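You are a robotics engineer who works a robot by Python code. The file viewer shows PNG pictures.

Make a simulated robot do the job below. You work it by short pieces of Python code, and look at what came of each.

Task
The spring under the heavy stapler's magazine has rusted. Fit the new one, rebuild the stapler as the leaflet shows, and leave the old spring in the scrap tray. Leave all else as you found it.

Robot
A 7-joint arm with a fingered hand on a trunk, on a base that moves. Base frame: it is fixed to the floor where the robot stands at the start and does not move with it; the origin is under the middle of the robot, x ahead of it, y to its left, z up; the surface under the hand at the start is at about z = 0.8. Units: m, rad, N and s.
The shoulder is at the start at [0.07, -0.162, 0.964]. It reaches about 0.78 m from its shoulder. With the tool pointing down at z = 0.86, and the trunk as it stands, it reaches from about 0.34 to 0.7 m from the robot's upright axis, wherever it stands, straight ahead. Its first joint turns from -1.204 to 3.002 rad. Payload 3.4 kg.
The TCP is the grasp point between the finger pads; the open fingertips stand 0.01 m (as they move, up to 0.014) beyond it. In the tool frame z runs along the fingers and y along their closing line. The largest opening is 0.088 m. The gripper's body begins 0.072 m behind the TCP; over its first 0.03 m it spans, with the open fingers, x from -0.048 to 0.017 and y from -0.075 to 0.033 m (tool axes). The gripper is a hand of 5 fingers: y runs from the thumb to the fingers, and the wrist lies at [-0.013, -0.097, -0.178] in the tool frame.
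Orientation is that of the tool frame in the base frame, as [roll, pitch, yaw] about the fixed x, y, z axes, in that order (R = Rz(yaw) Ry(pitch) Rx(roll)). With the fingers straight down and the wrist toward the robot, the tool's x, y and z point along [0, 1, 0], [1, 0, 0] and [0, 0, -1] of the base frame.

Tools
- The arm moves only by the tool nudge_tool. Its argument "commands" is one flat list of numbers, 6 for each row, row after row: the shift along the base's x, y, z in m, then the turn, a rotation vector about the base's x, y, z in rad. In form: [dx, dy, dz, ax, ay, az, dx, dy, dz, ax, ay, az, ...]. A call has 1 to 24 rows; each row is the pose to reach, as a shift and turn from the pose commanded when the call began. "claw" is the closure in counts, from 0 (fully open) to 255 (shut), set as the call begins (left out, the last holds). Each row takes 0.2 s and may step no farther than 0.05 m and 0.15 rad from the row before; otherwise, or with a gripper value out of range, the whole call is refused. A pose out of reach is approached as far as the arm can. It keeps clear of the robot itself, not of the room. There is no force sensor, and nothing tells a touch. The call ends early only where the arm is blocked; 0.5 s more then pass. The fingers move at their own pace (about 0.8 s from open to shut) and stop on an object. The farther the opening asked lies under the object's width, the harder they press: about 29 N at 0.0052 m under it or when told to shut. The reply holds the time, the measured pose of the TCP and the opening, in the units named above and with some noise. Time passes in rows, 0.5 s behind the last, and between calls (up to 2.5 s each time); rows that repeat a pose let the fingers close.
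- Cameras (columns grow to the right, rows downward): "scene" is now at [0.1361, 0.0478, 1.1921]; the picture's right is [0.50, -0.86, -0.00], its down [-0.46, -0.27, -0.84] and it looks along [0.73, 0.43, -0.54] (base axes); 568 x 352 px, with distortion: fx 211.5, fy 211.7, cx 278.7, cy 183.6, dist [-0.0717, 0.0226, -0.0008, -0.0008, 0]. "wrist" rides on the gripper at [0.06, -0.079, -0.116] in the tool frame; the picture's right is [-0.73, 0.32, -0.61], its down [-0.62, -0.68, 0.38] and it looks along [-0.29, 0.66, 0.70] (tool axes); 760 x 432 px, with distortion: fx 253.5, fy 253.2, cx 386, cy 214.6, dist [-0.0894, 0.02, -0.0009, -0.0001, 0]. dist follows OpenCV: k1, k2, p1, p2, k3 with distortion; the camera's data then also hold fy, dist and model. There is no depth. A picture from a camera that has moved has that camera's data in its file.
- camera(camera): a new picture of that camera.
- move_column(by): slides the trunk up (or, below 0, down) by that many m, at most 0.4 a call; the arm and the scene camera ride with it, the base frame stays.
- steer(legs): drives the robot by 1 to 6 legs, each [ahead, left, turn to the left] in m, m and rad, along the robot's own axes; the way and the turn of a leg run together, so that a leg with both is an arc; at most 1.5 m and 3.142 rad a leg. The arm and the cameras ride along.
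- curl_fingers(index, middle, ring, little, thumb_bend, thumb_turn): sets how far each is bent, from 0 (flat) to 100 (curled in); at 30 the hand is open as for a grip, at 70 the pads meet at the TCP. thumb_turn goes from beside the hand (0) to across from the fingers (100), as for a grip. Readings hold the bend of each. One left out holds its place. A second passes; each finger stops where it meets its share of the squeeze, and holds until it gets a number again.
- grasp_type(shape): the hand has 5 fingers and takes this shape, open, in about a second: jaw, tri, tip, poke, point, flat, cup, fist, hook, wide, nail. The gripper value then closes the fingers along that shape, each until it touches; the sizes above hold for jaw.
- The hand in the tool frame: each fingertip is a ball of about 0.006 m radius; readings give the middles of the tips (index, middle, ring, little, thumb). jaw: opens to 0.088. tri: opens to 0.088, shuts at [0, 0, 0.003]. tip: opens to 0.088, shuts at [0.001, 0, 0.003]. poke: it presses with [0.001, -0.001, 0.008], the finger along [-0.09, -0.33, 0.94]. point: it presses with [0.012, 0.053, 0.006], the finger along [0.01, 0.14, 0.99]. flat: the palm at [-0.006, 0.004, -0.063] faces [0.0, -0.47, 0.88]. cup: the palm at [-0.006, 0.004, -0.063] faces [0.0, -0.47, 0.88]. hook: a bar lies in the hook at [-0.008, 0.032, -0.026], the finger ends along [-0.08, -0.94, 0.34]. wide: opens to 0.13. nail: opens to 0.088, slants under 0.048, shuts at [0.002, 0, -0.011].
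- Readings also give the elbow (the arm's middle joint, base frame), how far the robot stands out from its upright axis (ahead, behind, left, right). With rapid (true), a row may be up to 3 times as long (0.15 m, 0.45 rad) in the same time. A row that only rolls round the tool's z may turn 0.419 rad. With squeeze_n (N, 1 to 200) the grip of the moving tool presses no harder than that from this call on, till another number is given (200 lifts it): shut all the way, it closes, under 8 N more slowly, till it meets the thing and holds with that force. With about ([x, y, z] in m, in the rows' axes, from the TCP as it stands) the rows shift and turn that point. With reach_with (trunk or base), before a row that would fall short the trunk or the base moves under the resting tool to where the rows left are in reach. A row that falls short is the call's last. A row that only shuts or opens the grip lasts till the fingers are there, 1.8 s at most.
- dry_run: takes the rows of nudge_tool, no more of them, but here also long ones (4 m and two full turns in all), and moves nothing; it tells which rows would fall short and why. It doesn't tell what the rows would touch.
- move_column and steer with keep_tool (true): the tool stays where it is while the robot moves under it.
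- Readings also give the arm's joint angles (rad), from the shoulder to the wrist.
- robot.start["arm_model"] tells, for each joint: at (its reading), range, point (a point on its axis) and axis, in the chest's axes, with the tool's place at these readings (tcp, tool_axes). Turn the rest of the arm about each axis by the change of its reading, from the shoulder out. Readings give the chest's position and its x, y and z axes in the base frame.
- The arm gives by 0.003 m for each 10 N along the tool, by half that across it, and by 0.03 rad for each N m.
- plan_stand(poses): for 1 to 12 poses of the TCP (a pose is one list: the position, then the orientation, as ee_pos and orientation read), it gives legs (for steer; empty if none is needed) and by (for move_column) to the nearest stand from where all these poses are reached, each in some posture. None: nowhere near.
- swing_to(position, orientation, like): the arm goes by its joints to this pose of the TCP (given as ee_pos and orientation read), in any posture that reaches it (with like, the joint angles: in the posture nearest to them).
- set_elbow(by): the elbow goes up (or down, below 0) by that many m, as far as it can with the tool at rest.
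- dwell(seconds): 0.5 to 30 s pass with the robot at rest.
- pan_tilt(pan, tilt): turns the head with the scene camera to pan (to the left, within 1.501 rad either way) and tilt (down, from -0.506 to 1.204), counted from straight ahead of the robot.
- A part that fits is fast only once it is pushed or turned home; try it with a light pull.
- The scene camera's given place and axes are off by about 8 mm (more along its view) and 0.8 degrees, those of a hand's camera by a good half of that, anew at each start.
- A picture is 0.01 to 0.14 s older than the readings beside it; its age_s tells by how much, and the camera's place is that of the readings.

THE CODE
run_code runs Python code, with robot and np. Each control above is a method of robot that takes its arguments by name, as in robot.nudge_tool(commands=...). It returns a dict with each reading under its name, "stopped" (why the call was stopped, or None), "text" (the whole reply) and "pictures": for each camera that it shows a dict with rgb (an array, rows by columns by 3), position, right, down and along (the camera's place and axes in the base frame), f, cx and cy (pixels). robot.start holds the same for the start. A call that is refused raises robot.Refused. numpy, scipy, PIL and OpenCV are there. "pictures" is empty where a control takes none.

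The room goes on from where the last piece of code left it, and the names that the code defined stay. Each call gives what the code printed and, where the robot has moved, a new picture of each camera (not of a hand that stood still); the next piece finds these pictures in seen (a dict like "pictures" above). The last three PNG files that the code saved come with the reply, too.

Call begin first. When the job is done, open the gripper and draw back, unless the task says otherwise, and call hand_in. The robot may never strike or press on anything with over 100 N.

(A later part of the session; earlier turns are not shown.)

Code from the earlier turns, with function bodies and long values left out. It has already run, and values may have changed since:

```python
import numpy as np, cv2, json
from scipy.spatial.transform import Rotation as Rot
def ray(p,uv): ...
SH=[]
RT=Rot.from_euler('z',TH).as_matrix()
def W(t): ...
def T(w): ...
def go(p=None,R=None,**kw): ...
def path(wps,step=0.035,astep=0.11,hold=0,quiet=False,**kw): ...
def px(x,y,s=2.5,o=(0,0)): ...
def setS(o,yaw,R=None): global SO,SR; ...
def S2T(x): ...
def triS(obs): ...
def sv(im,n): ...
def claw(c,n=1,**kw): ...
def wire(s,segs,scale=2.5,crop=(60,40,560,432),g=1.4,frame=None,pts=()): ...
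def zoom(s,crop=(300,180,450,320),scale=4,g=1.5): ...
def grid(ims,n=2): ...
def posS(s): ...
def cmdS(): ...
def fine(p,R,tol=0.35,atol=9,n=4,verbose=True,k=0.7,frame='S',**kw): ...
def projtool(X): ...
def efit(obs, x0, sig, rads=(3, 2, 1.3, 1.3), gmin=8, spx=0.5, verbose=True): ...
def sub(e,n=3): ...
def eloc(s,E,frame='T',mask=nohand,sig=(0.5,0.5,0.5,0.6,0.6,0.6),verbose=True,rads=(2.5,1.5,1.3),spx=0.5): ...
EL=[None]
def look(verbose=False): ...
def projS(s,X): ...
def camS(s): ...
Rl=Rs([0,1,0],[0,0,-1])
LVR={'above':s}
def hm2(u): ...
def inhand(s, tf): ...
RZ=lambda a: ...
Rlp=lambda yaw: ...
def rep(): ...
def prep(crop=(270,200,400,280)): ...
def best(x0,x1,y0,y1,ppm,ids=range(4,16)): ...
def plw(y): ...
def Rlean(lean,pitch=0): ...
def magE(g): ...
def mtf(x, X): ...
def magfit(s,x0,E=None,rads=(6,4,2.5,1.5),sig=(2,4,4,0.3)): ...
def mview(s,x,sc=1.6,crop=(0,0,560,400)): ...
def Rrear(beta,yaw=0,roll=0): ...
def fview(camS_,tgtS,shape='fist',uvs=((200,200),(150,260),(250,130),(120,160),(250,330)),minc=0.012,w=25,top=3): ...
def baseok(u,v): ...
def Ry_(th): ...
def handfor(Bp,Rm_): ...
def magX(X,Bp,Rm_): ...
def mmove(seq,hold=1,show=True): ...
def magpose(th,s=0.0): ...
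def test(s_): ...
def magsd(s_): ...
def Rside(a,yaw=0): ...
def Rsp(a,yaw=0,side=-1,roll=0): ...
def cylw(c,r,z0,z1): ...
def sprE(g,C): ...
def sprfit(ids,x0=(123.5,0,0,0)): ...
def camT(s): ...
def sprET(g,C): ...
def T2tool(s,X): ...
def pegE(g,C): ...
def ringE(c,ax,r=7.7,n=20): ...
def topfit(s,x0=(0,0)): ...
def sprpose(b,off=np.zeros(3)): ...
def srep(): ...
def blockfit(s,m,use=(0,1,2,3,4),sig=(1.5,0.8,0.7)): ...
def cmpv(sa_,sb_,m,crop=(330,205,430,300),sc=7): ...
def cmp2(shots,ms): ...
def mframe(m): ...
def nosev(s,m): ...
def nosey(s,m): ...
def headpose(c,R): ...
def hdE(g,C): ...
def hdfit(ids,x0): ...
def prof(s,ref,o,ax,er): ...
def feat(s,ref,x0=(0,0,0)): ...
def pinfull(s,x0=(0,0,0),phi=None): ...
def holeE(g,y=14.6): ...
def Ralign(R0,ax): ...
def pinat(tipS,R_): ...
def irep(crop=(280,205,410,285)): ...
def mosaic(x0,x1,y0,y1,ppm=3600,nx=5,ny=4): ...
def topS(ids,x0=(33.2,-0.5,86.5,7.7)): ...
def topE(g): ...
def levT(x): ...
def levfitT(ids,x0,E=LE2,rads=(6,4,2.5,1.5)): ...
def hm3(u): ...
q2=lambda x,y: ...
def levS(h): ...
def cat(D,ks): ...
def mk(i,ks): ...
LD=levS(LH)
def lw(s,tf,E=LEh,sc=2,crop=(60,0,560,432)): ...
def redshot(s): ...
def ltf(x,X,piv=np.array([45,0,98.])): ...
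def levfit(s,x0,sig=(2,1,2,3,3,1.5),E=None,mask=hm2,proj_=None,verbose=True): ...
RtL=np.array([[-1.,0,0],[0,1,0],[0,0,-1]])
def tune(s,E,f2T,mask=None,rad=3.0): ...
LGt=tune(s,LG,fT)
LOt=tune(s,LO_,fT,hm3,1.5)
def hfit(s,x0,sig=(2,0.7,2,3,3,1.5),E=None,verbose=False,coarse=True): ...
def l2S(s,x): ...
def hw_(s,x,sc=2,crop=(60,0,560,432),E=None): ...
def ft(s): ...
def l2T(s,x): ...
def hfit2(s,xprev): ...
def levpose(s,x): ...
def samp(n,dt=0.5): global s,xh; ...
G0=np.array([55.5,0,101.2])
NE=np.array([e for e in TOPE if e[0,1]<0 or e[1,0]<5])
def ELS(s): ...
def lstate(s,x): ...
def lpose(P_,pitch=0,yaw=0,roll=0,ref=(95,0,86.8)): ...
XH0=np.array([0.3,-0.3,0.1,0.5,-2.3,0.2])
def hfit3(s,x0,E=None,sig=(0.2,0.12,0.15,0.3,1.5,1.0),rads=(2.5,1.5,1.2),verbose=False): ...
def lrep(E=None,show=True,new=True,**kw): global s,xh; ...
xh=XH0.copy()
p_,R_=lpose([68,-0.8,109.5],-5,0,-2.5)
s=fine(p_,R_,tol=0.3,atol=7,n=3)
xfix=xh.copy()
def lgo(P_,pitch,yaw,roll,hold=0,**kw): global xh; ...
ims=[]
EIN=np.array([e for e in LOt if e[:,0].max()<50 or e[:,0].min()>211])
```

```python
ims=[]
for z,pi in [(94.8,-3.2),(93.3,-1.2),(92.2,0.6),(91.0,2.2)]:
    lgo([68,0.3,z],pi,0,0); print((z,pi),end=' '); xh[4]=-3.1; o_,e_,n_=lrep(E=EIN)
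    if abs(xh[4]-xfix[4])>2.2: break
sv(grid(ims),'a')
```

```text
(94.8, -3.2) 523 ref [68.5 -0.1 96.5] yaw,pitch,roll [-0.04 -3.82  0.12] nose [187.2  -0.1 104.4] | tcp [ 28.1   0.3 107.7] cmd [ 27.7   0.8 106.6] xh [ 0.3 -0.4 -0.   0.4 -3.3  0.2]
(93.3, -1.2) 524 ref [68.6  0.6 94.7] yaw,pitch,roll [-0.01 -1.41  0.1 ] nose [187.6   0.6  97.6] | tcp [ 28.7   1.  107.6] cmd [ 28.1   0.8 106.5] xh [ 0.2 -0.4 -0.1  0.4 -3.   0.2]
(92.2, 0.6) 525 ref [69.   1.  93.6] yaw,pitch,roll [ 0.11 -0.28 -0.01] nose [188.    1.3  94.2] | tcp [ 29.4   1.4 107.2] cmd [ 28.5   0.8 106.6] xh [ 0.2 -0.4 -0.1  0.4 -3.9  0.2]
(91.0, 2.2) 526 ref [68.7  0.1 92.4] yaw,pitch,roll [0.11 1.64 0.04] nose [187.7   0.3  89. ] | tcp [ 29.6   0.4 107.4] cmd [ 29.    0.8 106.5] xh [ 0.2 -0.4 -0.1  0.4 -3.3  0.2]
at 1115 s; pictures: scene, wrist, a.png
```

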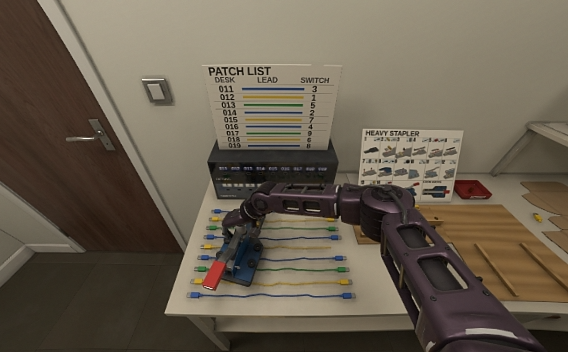

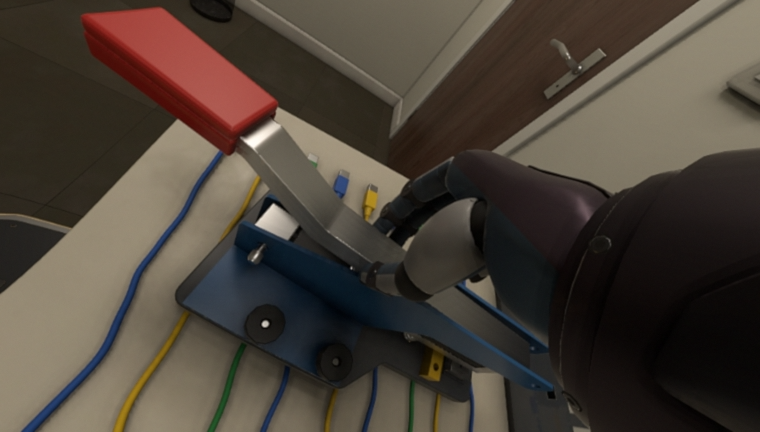

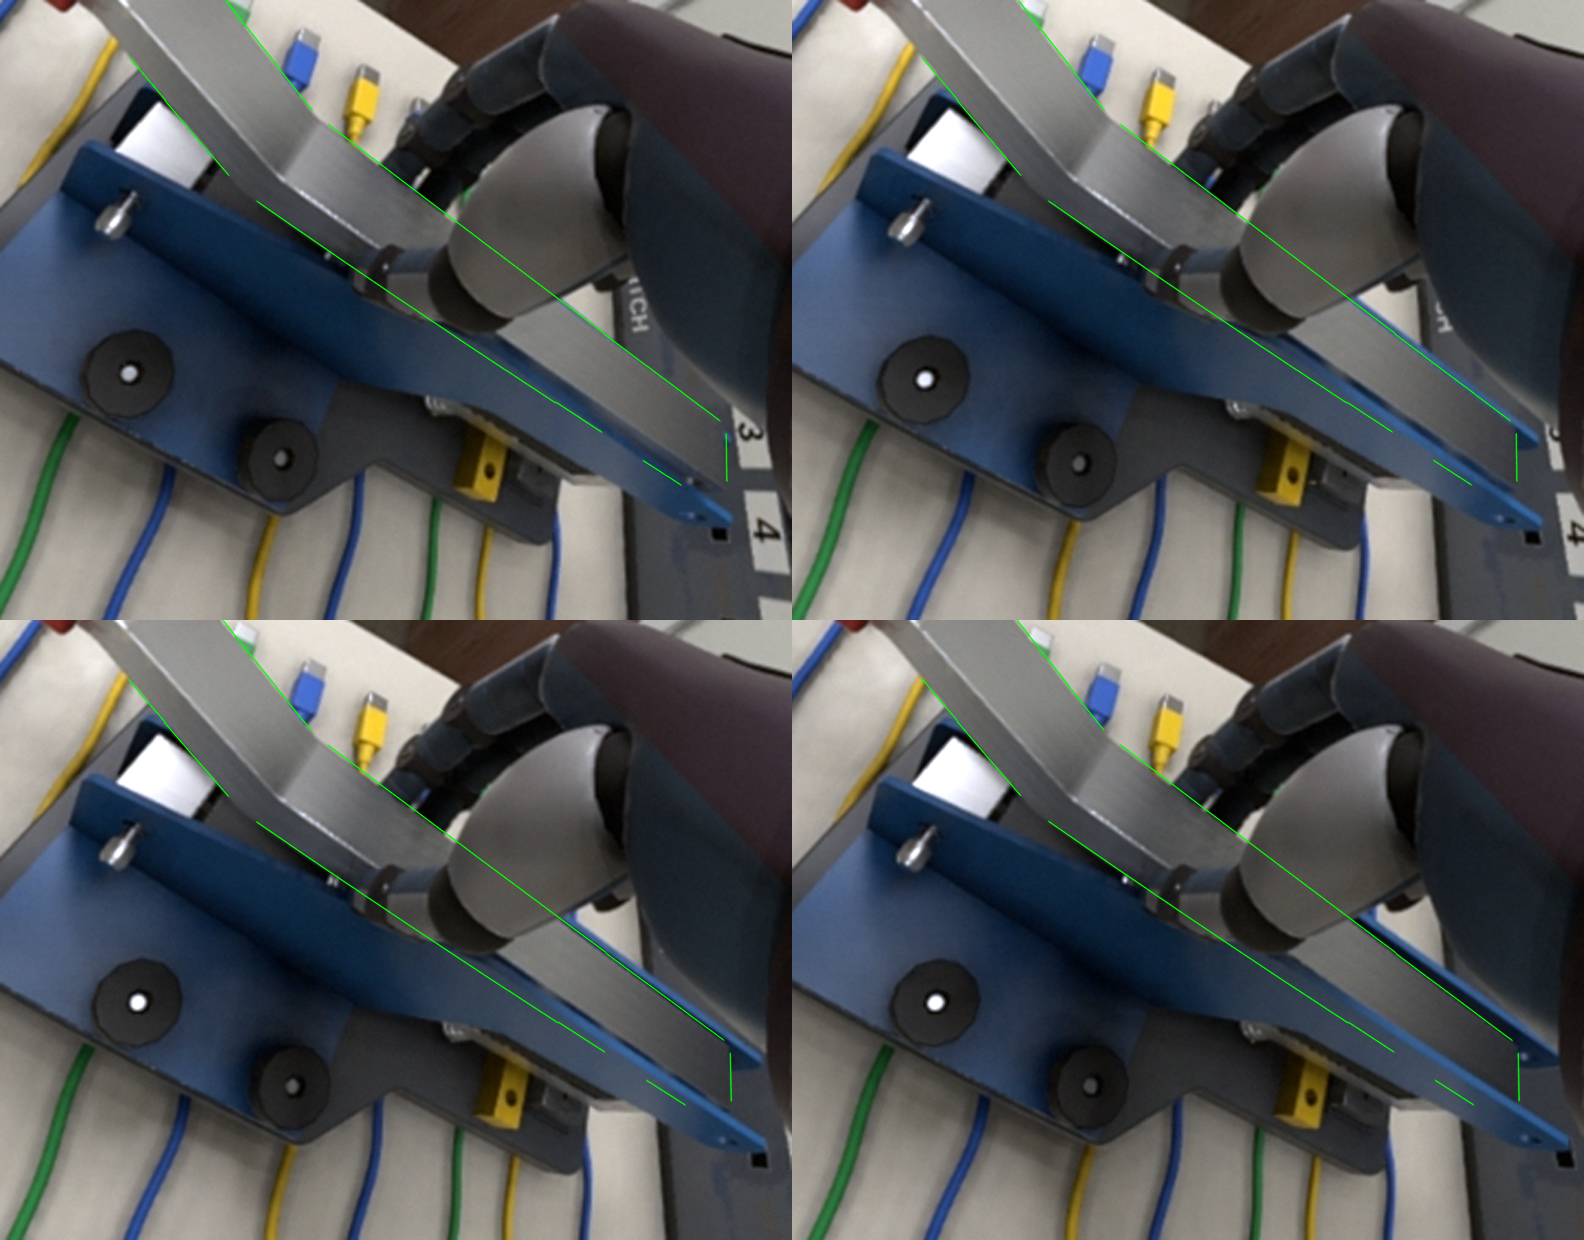

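```python
ims=[]
lgo([68,0.3,88.8],2.0,0,0,hold=1); lrep(E=EIN); print(ft(s))
claw(255,4,squeeze_n=4); lrep(E=EIN); print(ft(s))
claw(180,3); claw(145,3)
s=fine(S2T([18.9,0,104]),Rl,tol=0.7,n=1); s=fine(S2T([18.9,0,101.5]),Rl,tol=0.5,n=3)
def sfit(s,x0,E=None,sig=(2,0.15,1.5,0.3,1.0,0.1),rads=(4,2.5,1.5,1.2),verbose=True):
    EE=np.vstack([LGt,ERt,EIN if E is None else E])
    return efit([(s,lambda x:projS(s,ltf(x,EE.reshape(-1,3))).reshape(-1,2,2),hm3)],x0,sig,rads=rads,gmin=5,verbose=verbose,spx=1.0)
ERt=cat(LD,['grip'])[[6]]
for sx,x0 in ((LVR['pre2'],[-25,0,0,0,0,0]),(s,[-26,0,0,0,0,0])):
    x=sfit(sx,x0); print(ltf(x,[205,0,94.9]).round(1),ltf(x,[33,0,86.8]).round(1))
sv(grid([lw(LVR['pre2'],lambda X:X,np.zeros((0,2,3))),lw(s,lambda X:ltf(x,X),np.vstack([LGt,ERt,EIN]))]),'a')
```

```text
527 ref [69.2  0.6 92.4] yaw,pitch,roll [0.19 1.02 0.24] nose [188.2   1.   90.3] | tcp [ 29.9   0.8 106.9] cmd [ 28.9   0.8 104.2] xh [ 0.2 -0.4 -0.1  0.4 -3.9  0.3]
[[7.1, 14.7, 2.4], [-7.3, 14.2, 3.0], [0.0, -15.8, 1.7]]
528 ref [69.2  0.2 92.6] yaw,pitch,roll [0.13 1.12 0.39] nose [188.2   0.5  90.2] | tcp [ 29.9   0.3 106.9] cmd [ 28.9   0.8 104.2] xh [ 0.3 -0.3  0.1  0.5 -3.8  0.2]
[[8.9, 13.7, 3.2], [-7.5, 14.0, 3.0], [-0.1, -16.9, 3.2]]
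 fine 529 n 12 errS [ 0.8  -0.51  0.57] [ 0.1  1.8 -2. ]
 fine 530 n 13 errS [ 0.99 -0.68  0.59] [ 0.5  2.1 -1.6]
 fine 531 n 12 errS [0.31 0.09 0.43] [ 0.2  2.  -1.5]
fit [-25.8    0.01  -1.03  -0.02   0.69  -0.03] sd [0.32 0.14 0.27 0.27 0.2  0.09] n 191 med 0.33
[179.1  -0.1  91.9] [ 7.1  0.  85.9]
fit [-28.37  -0.05   1.32   0.06  -0.86   0.01] sd [0.25 0.14 0.18 0.27 0.12 0.09] n 237 med 0.12
[176.7  -0.   98.6] [ 4.8 -0.  87.9]
at 1122 s; pictures: scene, wrist, a.png
```

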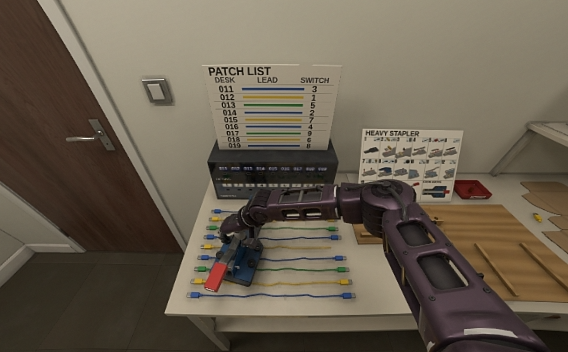

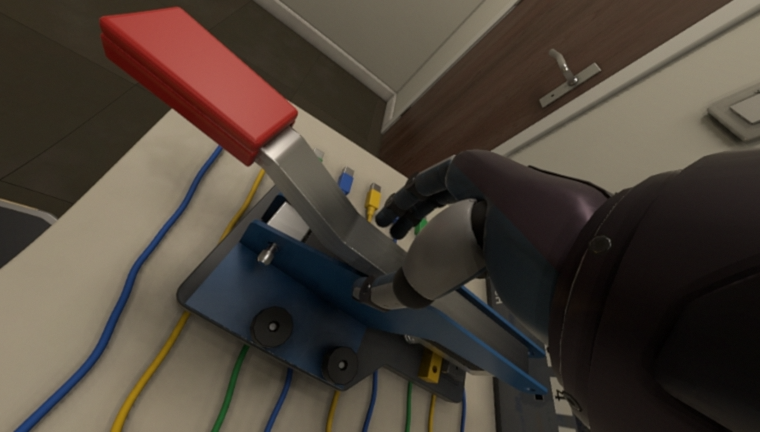

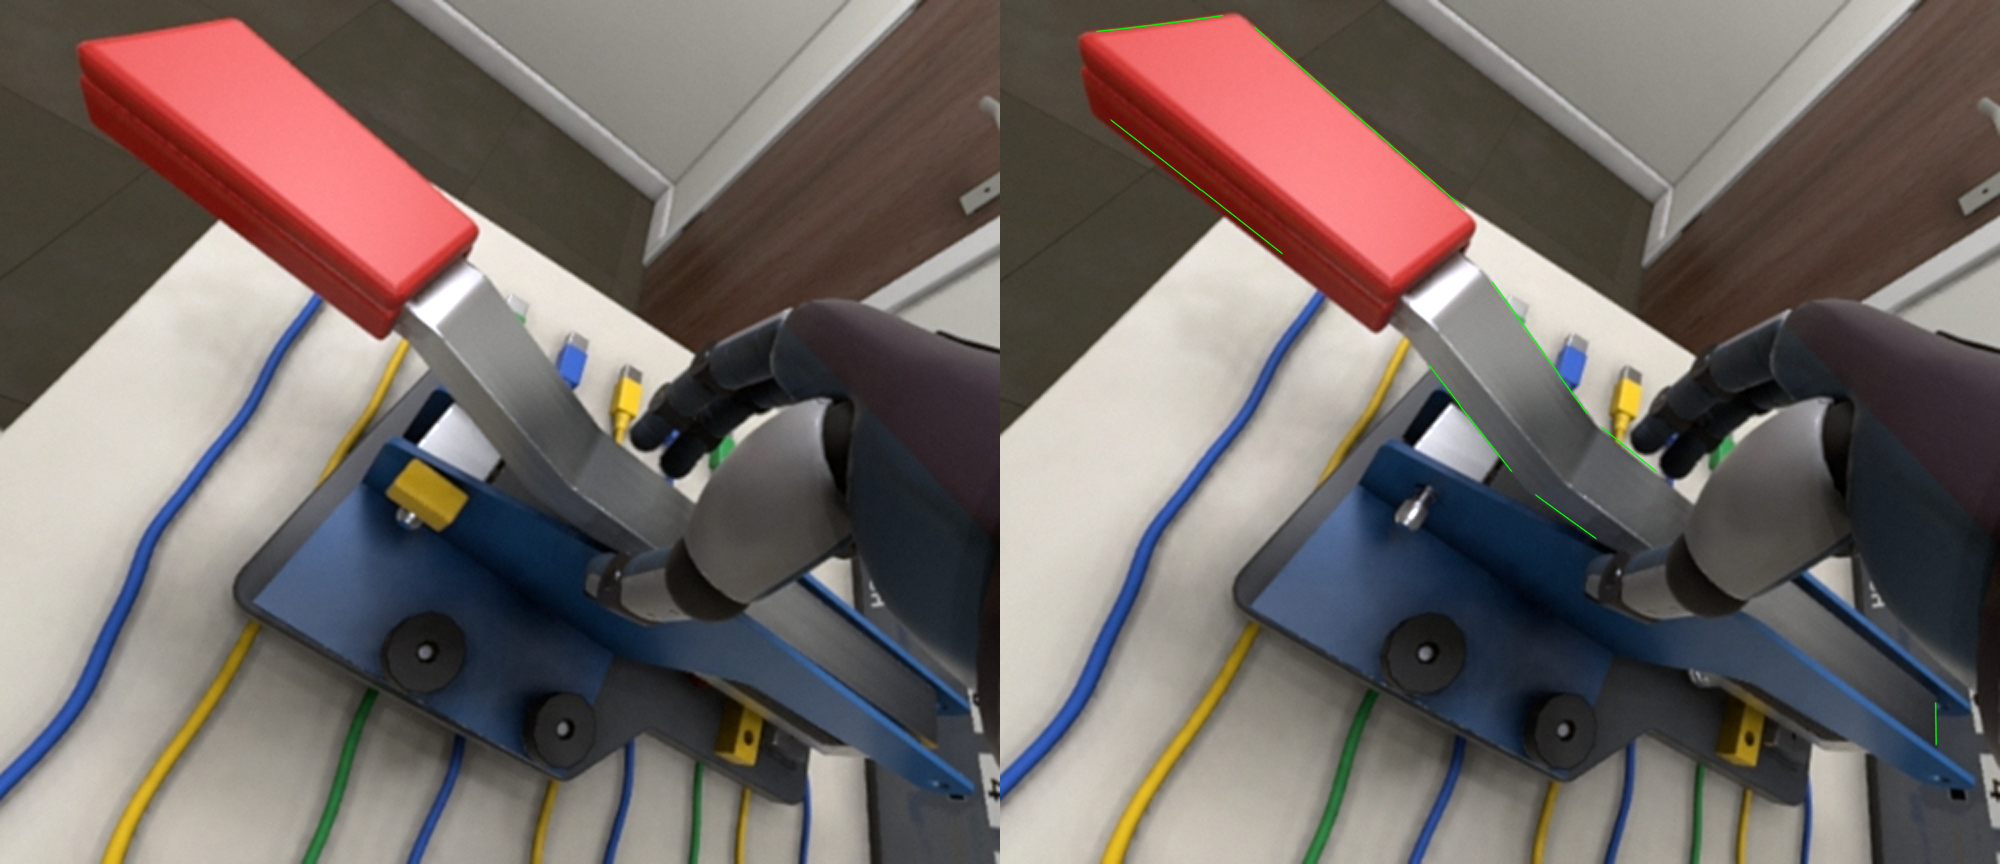

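```python
Eall=np.vstack([cat(LD,['grip']),cat(LD,['rampFar','rampNear'])])
idT=lambda X:S2T(np.array(X,float))*1000
x_=efit([(LVR['pre'],lambda x:projS(LVR['pre'],ltf(x,Eall.reshape(-1,3))).reshape(-1,2,2),hm3)],[0.2,-0.5,1.2,0.5,0,0.2],(1,1,1,1,0.5,0.3),rads=(3,2,1.5))
ESE=tune(LVR['pre'],ltf(x_,Eall.reshape(-1,3)).reshape(-1,2,3),idT,rad=2.5)
def sfit(s,x0,sig=(3,0.3,3,0.4,0.3,0.15),rads=(5,3,1.5,1.2),verbose=False,mask=hm2):
    return efit([(s,lambda x:projS(s,ltf(x,ESE.reshape(-1,3))).reshape(-1,2,2),mask)],x0,sig,rads=rads,gmin=5,verbose=verbose,spx=0.7)
print('ref',sfit(LVR['pre'],np.zeros(6)).round(2),'above',sfit(LVR['above'],np.zeros(6)).round(2),'shift_rest',sfit(LVR['shift_rest'],[-24,0,0,0,0,0]).round(2))
s=fine(S2T([-8,0,101.5]),Rl,tol=0.5,n=3); xs=sfit(s,[-26.5,0,0,0,0,0],sig=(3,0.3,1,0.4,1,0.15),verbose=True)
sv(grid([lw(LVR['pre'],lambda X:X,ESE),lw(s,lambda X:ltf(xs,X),ESE)]),'a')
```

```text
fit [ 0.16 -0.47  1.51  1.78  0.11  0.28] sd [0.09 0.34 0.38 0.29 0.16 0.13] n 307 med 0.14
drop [-81.  15. 131.] [-61.  15. 130.] 14 0.67
drop [-61. -18. 116.] [-42. -18. 115.] 13 0.83
drop [-105.  -19.  127.] [-105.  -19.  119.] 0 0.07
drop [  3.  11. 111.] [ 17.  11. 105.] 13 0.75
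ref [ 0.   -0.06  0.06 -0.11 -0.    0.01] above [ 0.26  0.32  0.71 -0.34 -0.24 -0.09] shift_rest [-26.15   0.24  -3.15  -0.56   0.79  -0.32]
 fine 532 n 8 errS [ 0.47  0.16 -0.39] [ 1.5  0.5 -2.4]
fit [-26.89  -0.35  -0.54   0.16   0.     0.17] sd [0.09 0.23 0.3  0.29 0.13 0.1 ] n 249 med 0.13
at 1123 s; pictures: scene, wrist, a.png
```

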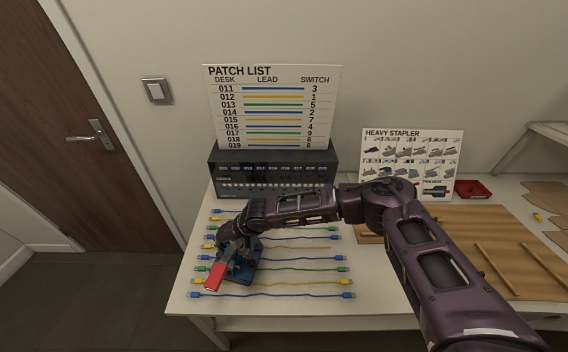

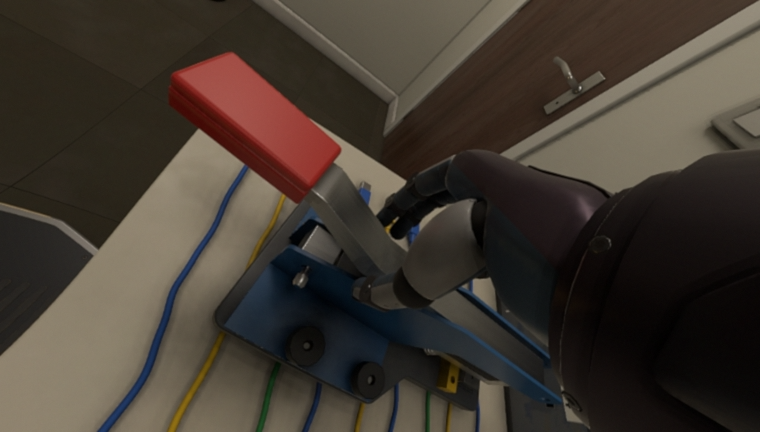

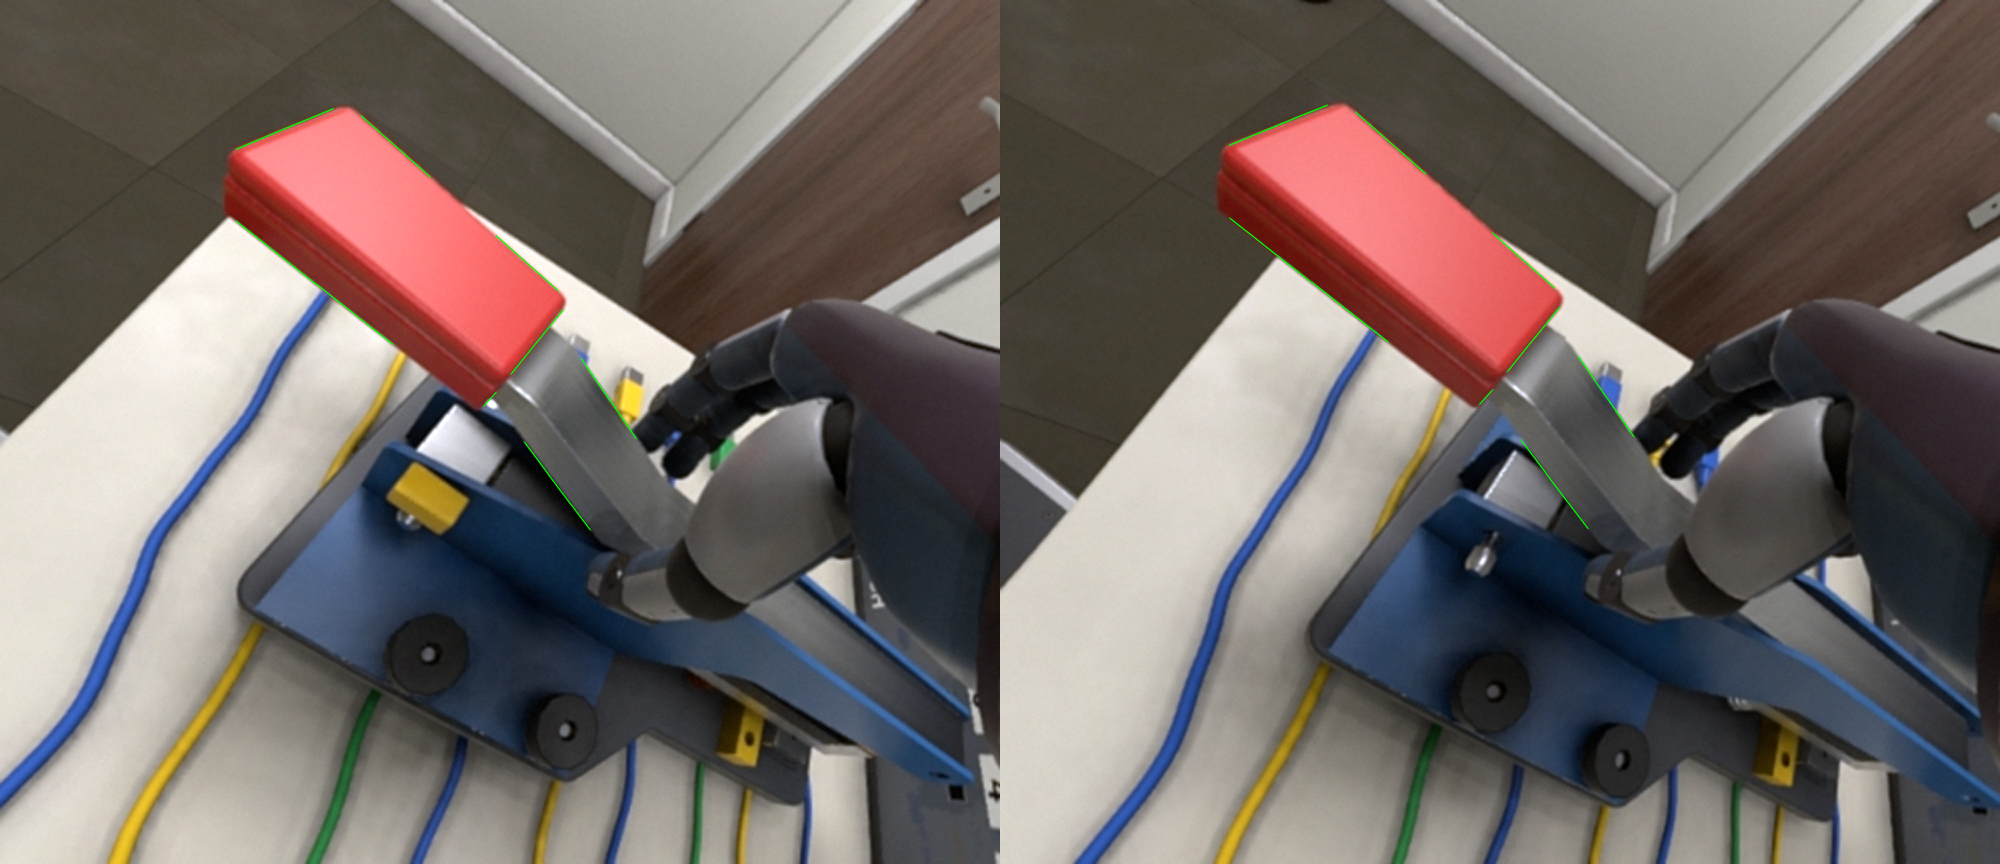

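```python
def hitS(s,uv,axis,val):
    C=camS(s); d=SR.T@T(ray(s,uv)[1] if isinstance(ray(s,uv),tuple) else ray(s,uv)); return C+d*(val-C[axis])/d[axis]
q3=lambda x,y:px(x,y,2,(60,0)); sp=LVR['pre']
n1=triS([(SH[449],px(217,404,2.2,(120,120))),(SH[450],px(29,524,2.2,(120,120))),(sp,q3(428,653))]); n2=triS([(SH[449],px(365,489,2.2,(120,120))),(SH[450],px(221,613,2.2,(120,120))),(sp,q3(566,731))]); print(n1,n2)
segs=[((262,598),(355,495),2,22),((366,476),(383,452),1,-15.1),((275,620),(545,768),2,22),((250,577),(350,460),2,19),((580,760),(608,668),2,22),((722,735),(735,708),2,32)]
E_=[]
for a,b,ax,v in segs: E_+=sub([hitS(sp,q3(*a),ax,v),hitS(sp,q3(*b),ax,v)],2)
for n_ in (n1[0],n2[0]):
    c_=np.array([n_[0],n_[1],n_[2]]); E_+=list(ringE(c_,np.array([0,0,1.]),2.6,8))
E_=np.array(E_); sv(wire(sp,list(E_),4,(160,190,470,410),1.7),'a')
```

```text
(array([  0.2, -53.6,  34.3]), [(0.0, 0.0), (-0.0, 0.1), (-0.0, -0.1)]) (array([ 57.4, -53.7,  36.7]), [(0.1, 0.2), (-0.1, 0.9), (-0.2, -0.9)])
at 1123 s; pictures: a.png
```

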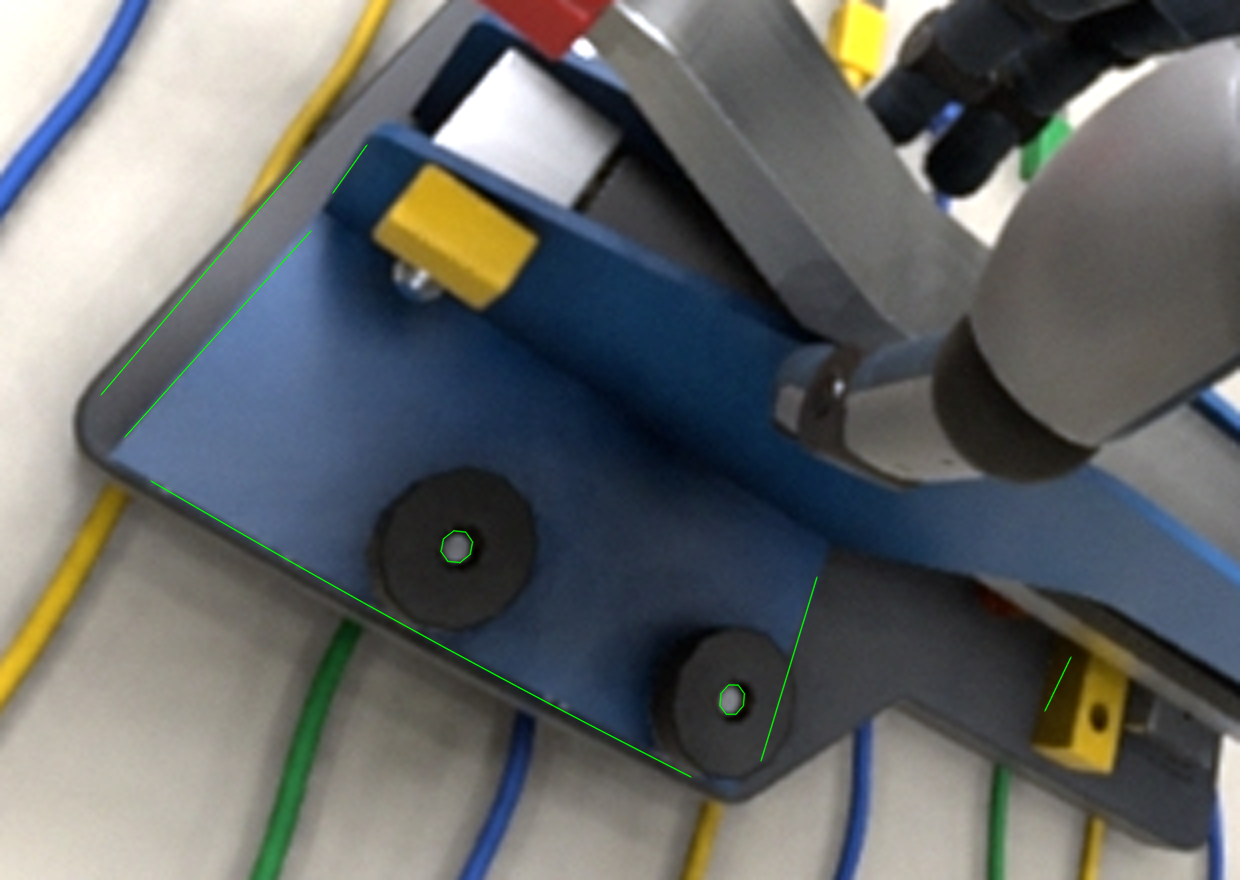

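```python
EX=np.vstack([tune(sp,E_[[0,1,2,3,4,5,6,7]],idT,rad=2.5),E_[12:]])
NE2=np.vstack([NE,EX])
def ELS(s): return eloc(s,NE2,frame='S',mask=hm2,verbose=False,rads=(2,1.2,1.2),sig=(0.8,0.8,0.5,0.6,0.6,0.6))
EL[0]=ELS
import copy
t_=dict(sp); ELS(t_); print('ref shift by eloc',(camS(t_)-camS(sp)).round(2))
def srep2(show=True,**kw):
    global s,xs
    s=look(); xs=sfit(s,xs,**kw); print(s['id'],'xs',xs.round(2),'boss',ltf(xs,[33,0,86.8]).round(1),'hole',ltf(xs,[205,0,94.9]).round(1),'tcp',posS(s).round(1),'cmd',cmdS().round(1),ft(s))
    if show: ims.append(lw(s,lambda X:ltf(xs,X),ESE,1.7))
ims=[]; srep2(False); xs0=xs.copy(); tcp0=posS(s)
claw(180,3); claw(255,6,squeeze_n=15); srep2()
def lv(dx,lift,hold=0):
    th=np.arctan2(lift,196.); R_=SR@Rot.from_euler('y',th).as_matrix()@SR.T@Rl
    return S2T([-8+dx+1.0*lift/13,0,101.5+lift]),R_
for l in (4,9,13.5):
    go(*lv(0,l),quiet=True); xs[2]=l*0.86; xs[4]=np.degrees(l/196.); srep2(l>12)
sv(grid(ims),'a')
```

```text
drop [-44. -66.  22.] [ 10. -66.  22.] 13 0.87
drop [ 10. -66.  22.] [ 63. -66.  22.] 10 1.41
drop [-59. -59.  19.] [-59. -34.  19.] 4 0.38
drop [-59. -34.  19.] [-60.  -9.  19.] 12 0.72
ref shift by eloc [ 0.03  0.05 -1.  ]
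533 xs [-26.82  -0.39  -0.59   0.06   0.01   0.18] boss [ 6.2 -0.4 86.2] hole [178.2   0.1  94.3] tcp [ -7.5   0.2 101. ] cmd [ -8.   -0.  101.5] [[7.0, 25.5, 4.7], [-7.0, 24.6, 4.0], [-0.4, -25.9, 3.3]]
534 xs [-26.75   0.35   0.16  -0.65   0.33  -0.36] boss [ 6.2  0.3 87. ] hole [178.2  -0.7  94.1] tcp [ -7.3   0.2 100.9] cmd [ -8.   -0.  101.5] [[7.6, 14.5, 2.7], [-6.1, 14.9, 2.5], [0.2, -16.0, 3.2]]
535 xs [-27.13   0.7    3.64  -0.81   1.24  -0.65] boss [ 5.6  0.7 90.7] hole [177.8  -1.2  95.1] tcp [ -7.7   1.  104.7] cmd [ -7.7   0.  105.5] [[7.6, 14.5, 2.7], [-6.1, 14.9, 2.5], [0.2, -16.0, 3.2]]
536 xs [-26.57   0.93   7.52  -0.92   2.38  -0.76] boss [ 6.   0.9 94.8] hole [178.1  -1.3  95.8] tcp [ -7.1   1.6 108.9] cmd [ -7.3   0.  110.5] [[7.6, 14.5, 2.7], [-6.1, 14.9, 2.5], [0.2, -16.0, 3.2]]
537 xs [-26.82   0.81  11.81  -0.67   3.79  -0.7 ] boss [ 5.5  0.8 99.4] hole [177.6  -1.2  96.2] tcp [ -7.3   1.4 113.7] cmd [ -7.  -0. 115.] [[7.6, 14.5, 2.7], [-6.1, 14.9, 2.5], [0.2, -16.0, 3.2]]
at 1128 s; pictures: scene, wrist, a.png
```

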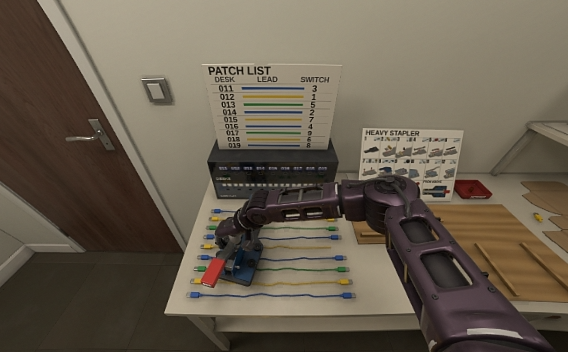

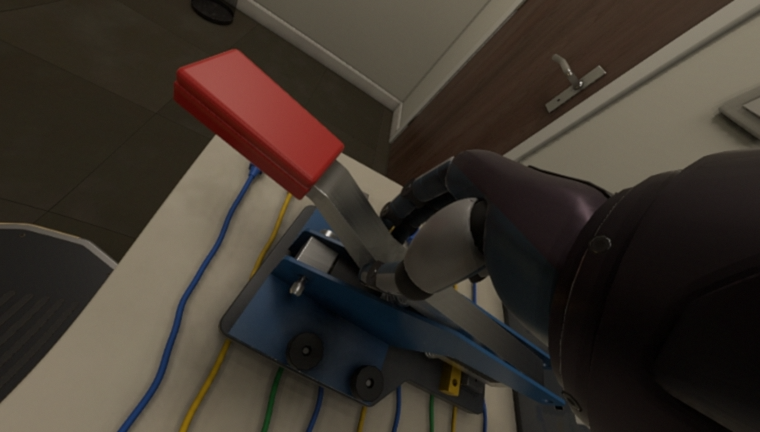

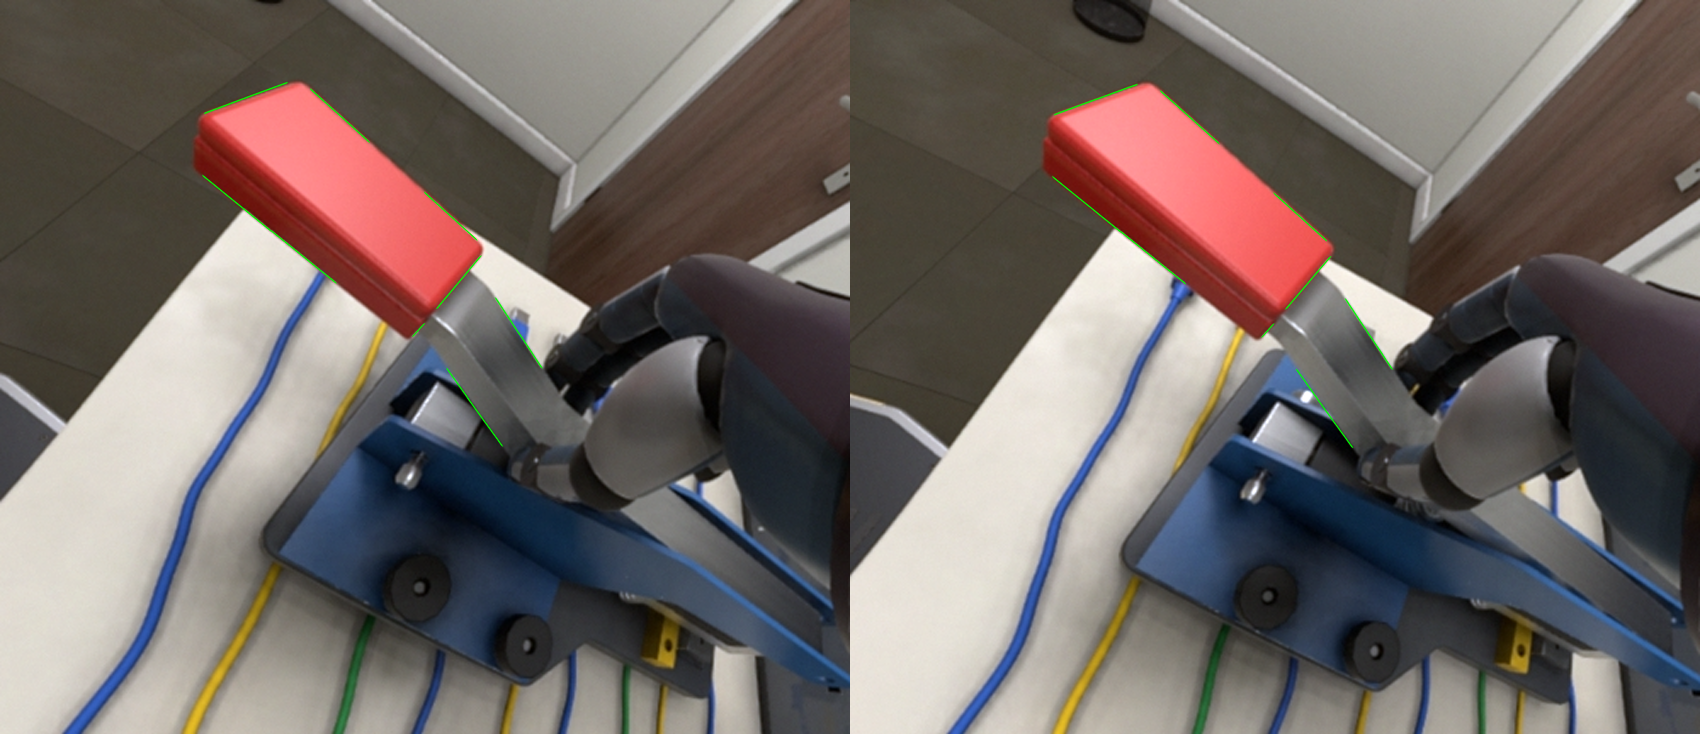

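```python
ims=[]
for dx in (7,14,21,27):
    path([(W(lv(dx,14)[0]),RT@lv(dx,14)[1])],step=0.004,quiet=True); xs[0]=-26.8+dx; srep2(dx>20)
sv(grid(ims),'a')
```

```text
538 xs [-19.25   0.28  12.58  -0.27   3.93  -0.42] boss [ 13.    0.3 100.2] hole [185.2  -0.9  96.5] tcp [  0.3   0.7 114.6] cmd [  0.1   0.  115.5] [[7.6, 14.5, 2.7], [-6.1, 14.9, 2.5], [0.2, -16.0, 3.2]]
539 xs [-13.06   0.34  12.41  -0.41   3.85  -0.46] boss [ 19.2   0.4 100. ] hole [191.4  -1.   96.6] tcp [  6.4   1.  114.2] cmd [  7.1  -0.  115.5] [[7.6, 14.5, 2.7], [-6.1, 14.9, 2.5], [0.2, -16.0, 3.2]]
540 xs [-5.61  0.15 12.92 -0.38  4.15 -0.42] boss [ 26.6   0.2 100.6] hole [198.7  -1.1  96.2] tcp [ 13.8   0.8 114.8] cmd [ 14.1   0.  115.5] [[7.6, 14.5, 2.7], [-6.1, 14.9, 2.5], [0.2, -16.0, 3.2]]
541 xs [ 0.64  0.3  12.46 -0.52  4.15 -0.53] boss [ 32.9   0.3 100.2] hole [205.   -1.3  95.8] tcp [ 20.1   1.2 114.3] cmd [ 20.1  -0.  115.5] [[7.6, 14.5, 2.7], [-6.1, 14.9, 2.5], [0.2, -16.0, 3.2]]
at 1132 s; pictures: scene, wrist, a.png
```

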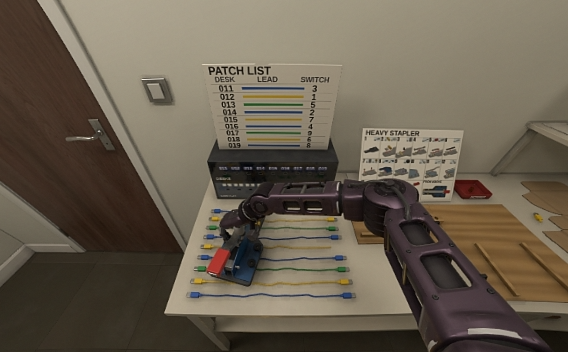

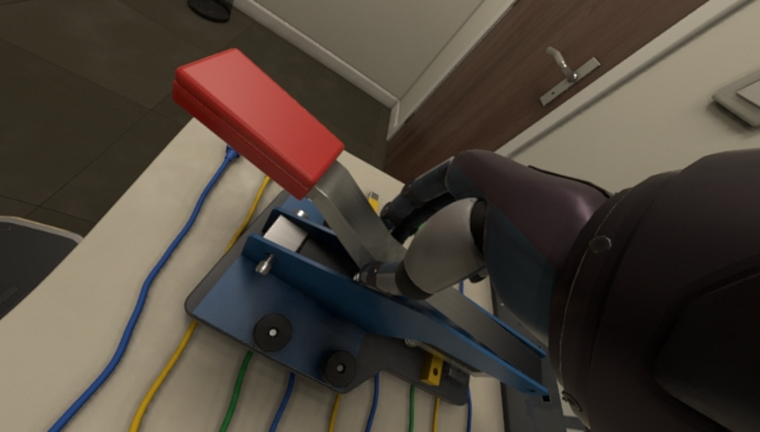

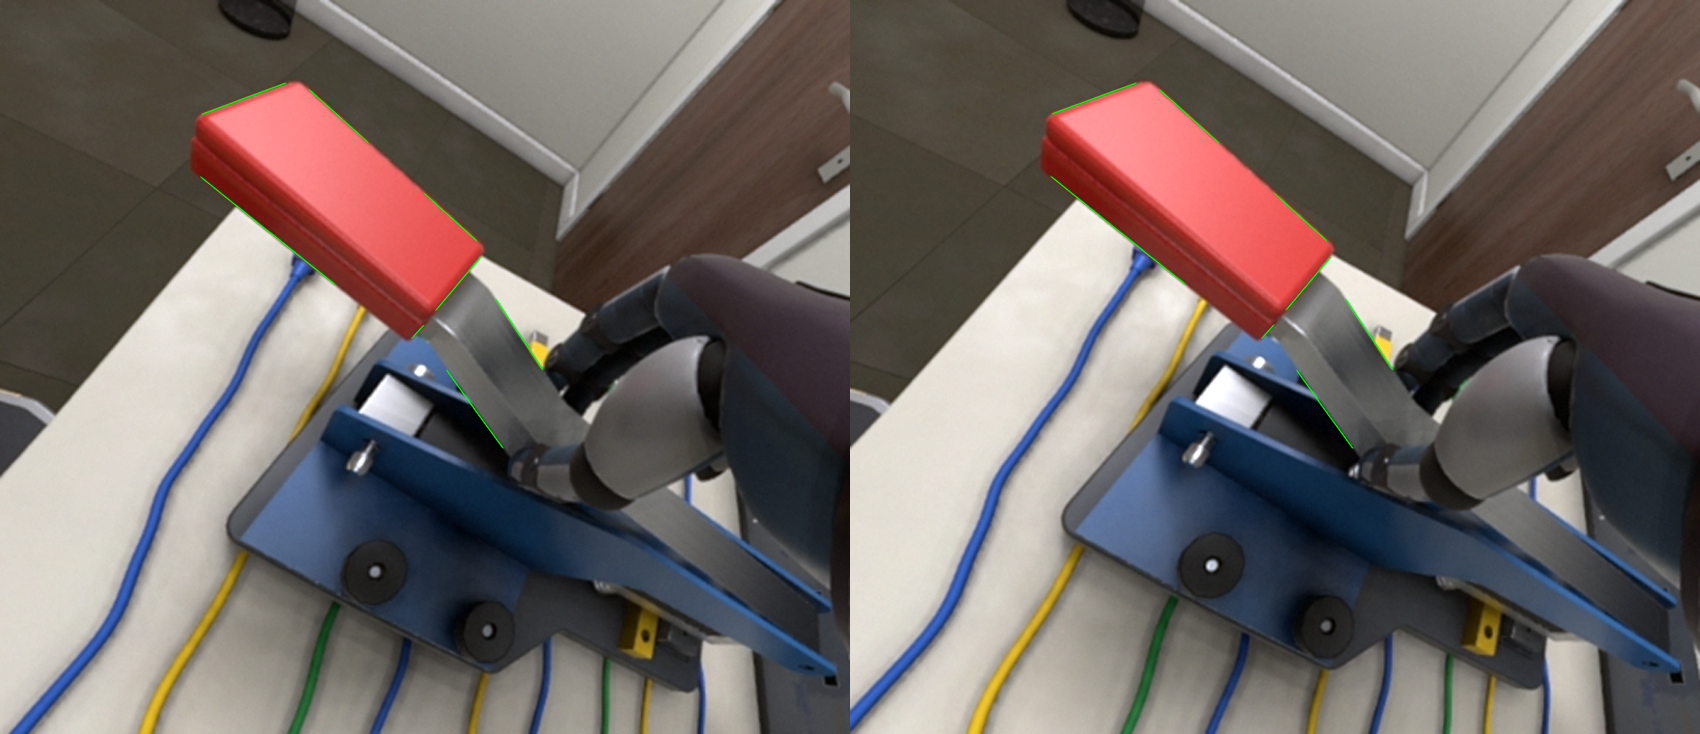

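```python
ims=[]
for dx,l in ((28,11),(28,8.5),(27.7,6),(27.2,3),(26.8,0.5)):
    go(*lv(dx,l),quiet=True); xs[2]=l*0.86; xs[4]=np.degrees(l/196.); srep2(l<4)
    if posS(s)[2]-cmdS()[2]>2.2 or ltf(xs,[33,0,86.8])[2]>88.5+l+1.5: print('stall'); break
sv(grid(ims),'a')
```

```text
542 xs [ 0.73  0.42  9.02 -0.69  3.47 -0.74] boss [33.1  0.4 96.6] hole [205.2  -1.7  94.2] tcp [ 20.4   0.8 111.3] cmd [ 20.8   0.  112.5] [[7.6, 14.5, 2.7], [-8.6, 14.8, 3.0], [0.2, -16.0, 3.2]]
543 xs [ 0.92  0.65  6.86 -0.88  2.54 -0.97] boss [33.4  0.7 94.2] hole [205.6  -2.2  94.7] tcp [ 20.6   1.3 108.6] cmd [ 20.7  -0.  110. ] [[7.6, 14.5, 2.7], [-8.6, 14.8, 3.0], [0.2, -16.0, 3.2]]
544 xs [ 0.73  0.74  5.04 -0.95  1.83 -1.12] boss [33.4  0.8 92.2] hole [205.5  -2.5  94.9] tcp [ 20.2   1.3 106.4] cmd [ 20.2   0.  107.5] [[7.6, 14.5, 2.7], [-8.6, 14.8, 3.0], [0.2, -16.0, 3.2]]
545 xs [-0.    0.71  3.22 -0.97  1.04 -1.19] boss [32.8  0.8 90.2] hole [204.9  -2.7  95.3] tcp [ 19.4   1.3 104.2] cmd [ 19.4  -0.  104.5] [[7.6, 14.5, 2.7], [-8.6, 14.8, 3.0], [0.2, -16.0, 3.2]]
546 xs [-0.89  0.48  2.51 -0.72  0.55 -1.21] boss [32.   0.6 89.4] hole [204.   -2.9  95.9] tcp [ 18.5   1.3 103.1] cmd [ 18.8  -0.  102. ] [[7.6, 14.5, 2.7], [-8.6, 14.8, 3.0], [0.2, -16.0, 3.2]]
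at 1135 s; pictures: scene, wrist, a.png
```

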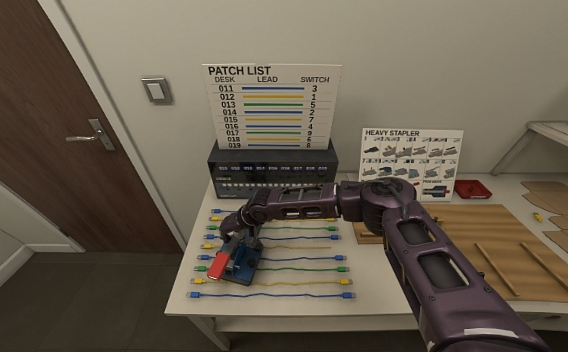

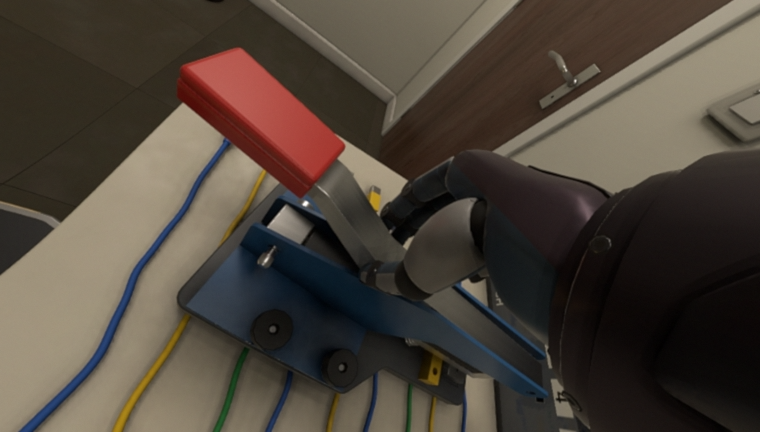

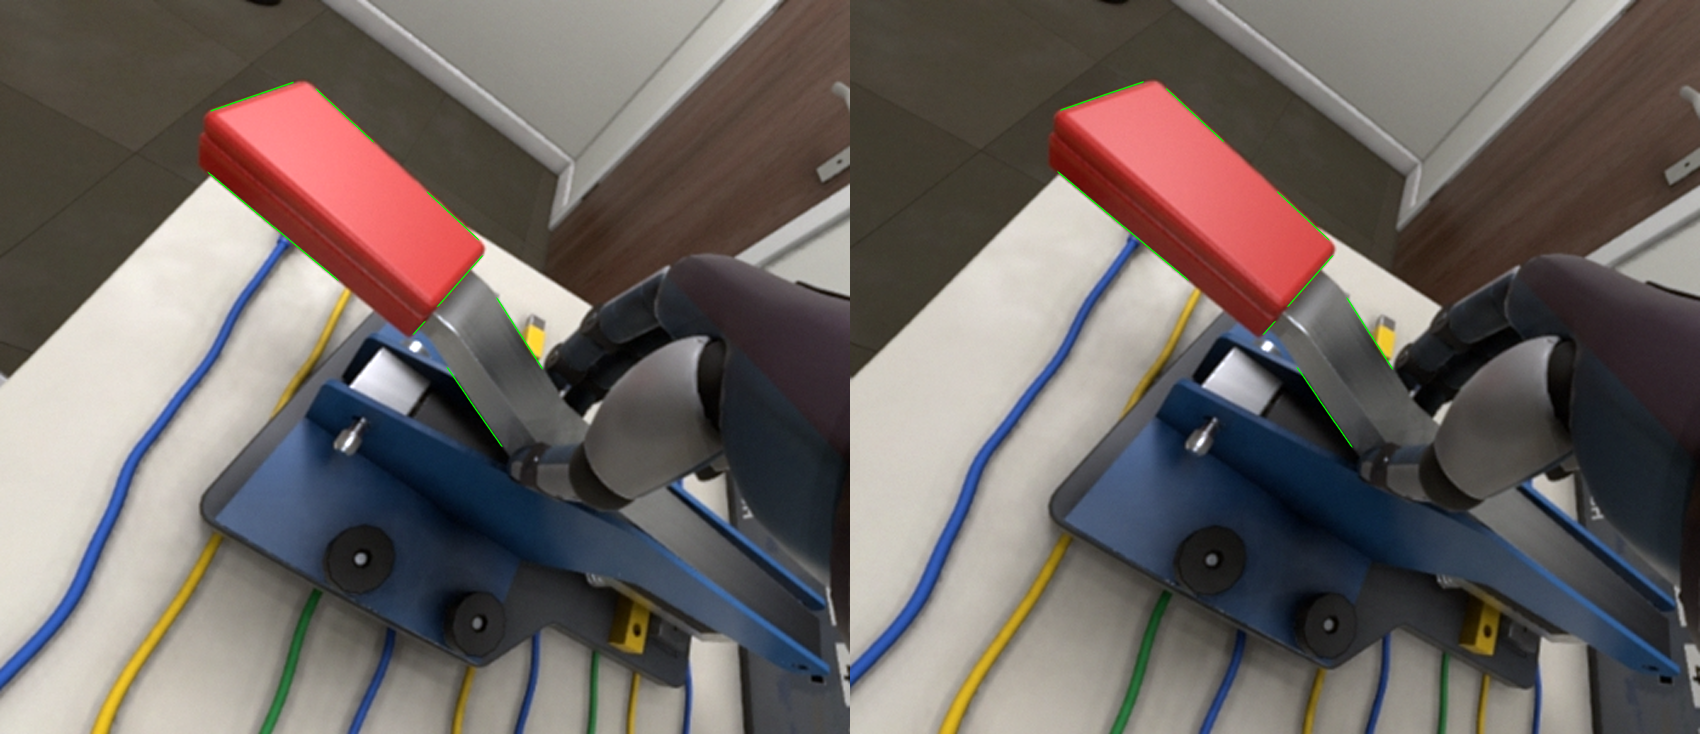

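```python
ims=[]
go(*lv(27.8,1.0),quiet=True,hold=1); srep2(False)
claw(180,3); claw(145,3)
s=fine(S2T([18.4,0.4,101.9]),Rl,tol=0.4,n=3); xs=np.zeros(6); srep2(False,sig=(3,0.3,2,0.4,0.6,0.2)); LVR['seat']=s
print(sfit(LVR['pre'],np.zeros(6)))
sv(grid([zoom(LVR['pre'],(150,30,560,432),2.2,1.6),zoom(s,(150,30,560,432),2.2,1.6)]),'a')
sv(grid([zoom(LVR['pre'],(470,320,570,410),8,2),zoom(s,(470,320,570,410),8,2)]),'b')
```

```text
547 xs [-0.75  0.45  2.49 -0.61  0.58 -1.24] boss [32.1  0.6 89.4] hole [204.2  -3.1  95.8] tcp [ 18.6   1.4 103.1] cmd [ 19.9   0.  102.5] [[7.6, 14.5, 2.7], [-7.4, 15.7, 2.7], [0.2, -16.0, 3.2]]
 fine 548 n 14 errS [ 0.51  0.7  -0.1 ] [2.9 1.8 0.6]
 fine 549 n 12 errS [-0.29  0.49 -0.36] [2.4 1.1 1.4]
 fine 550 n 15 errS [-0.31 -0.16  0.2 ] [3.2 2.2 1.6]
551 xs [-0.78  0.16 -0.05 -0.22  0.41 -0.42] boss [32.1  0.2 86.8] hole [204.2  -1.   93.7] tcp [ 18.1   0.2 102.1] cmd [ 18.4   0.4 101.9] [[7.9, 23.7, 3.3], [-6.7, 25.1, 2.7], [-0.1, -24.8, 2.7]]
[ 0.0007 -0.0555  0.0641 -0.1067 -0.0022  0.0145]
at 1140 s; pictures: scene, wrist, a.png, b.png
```

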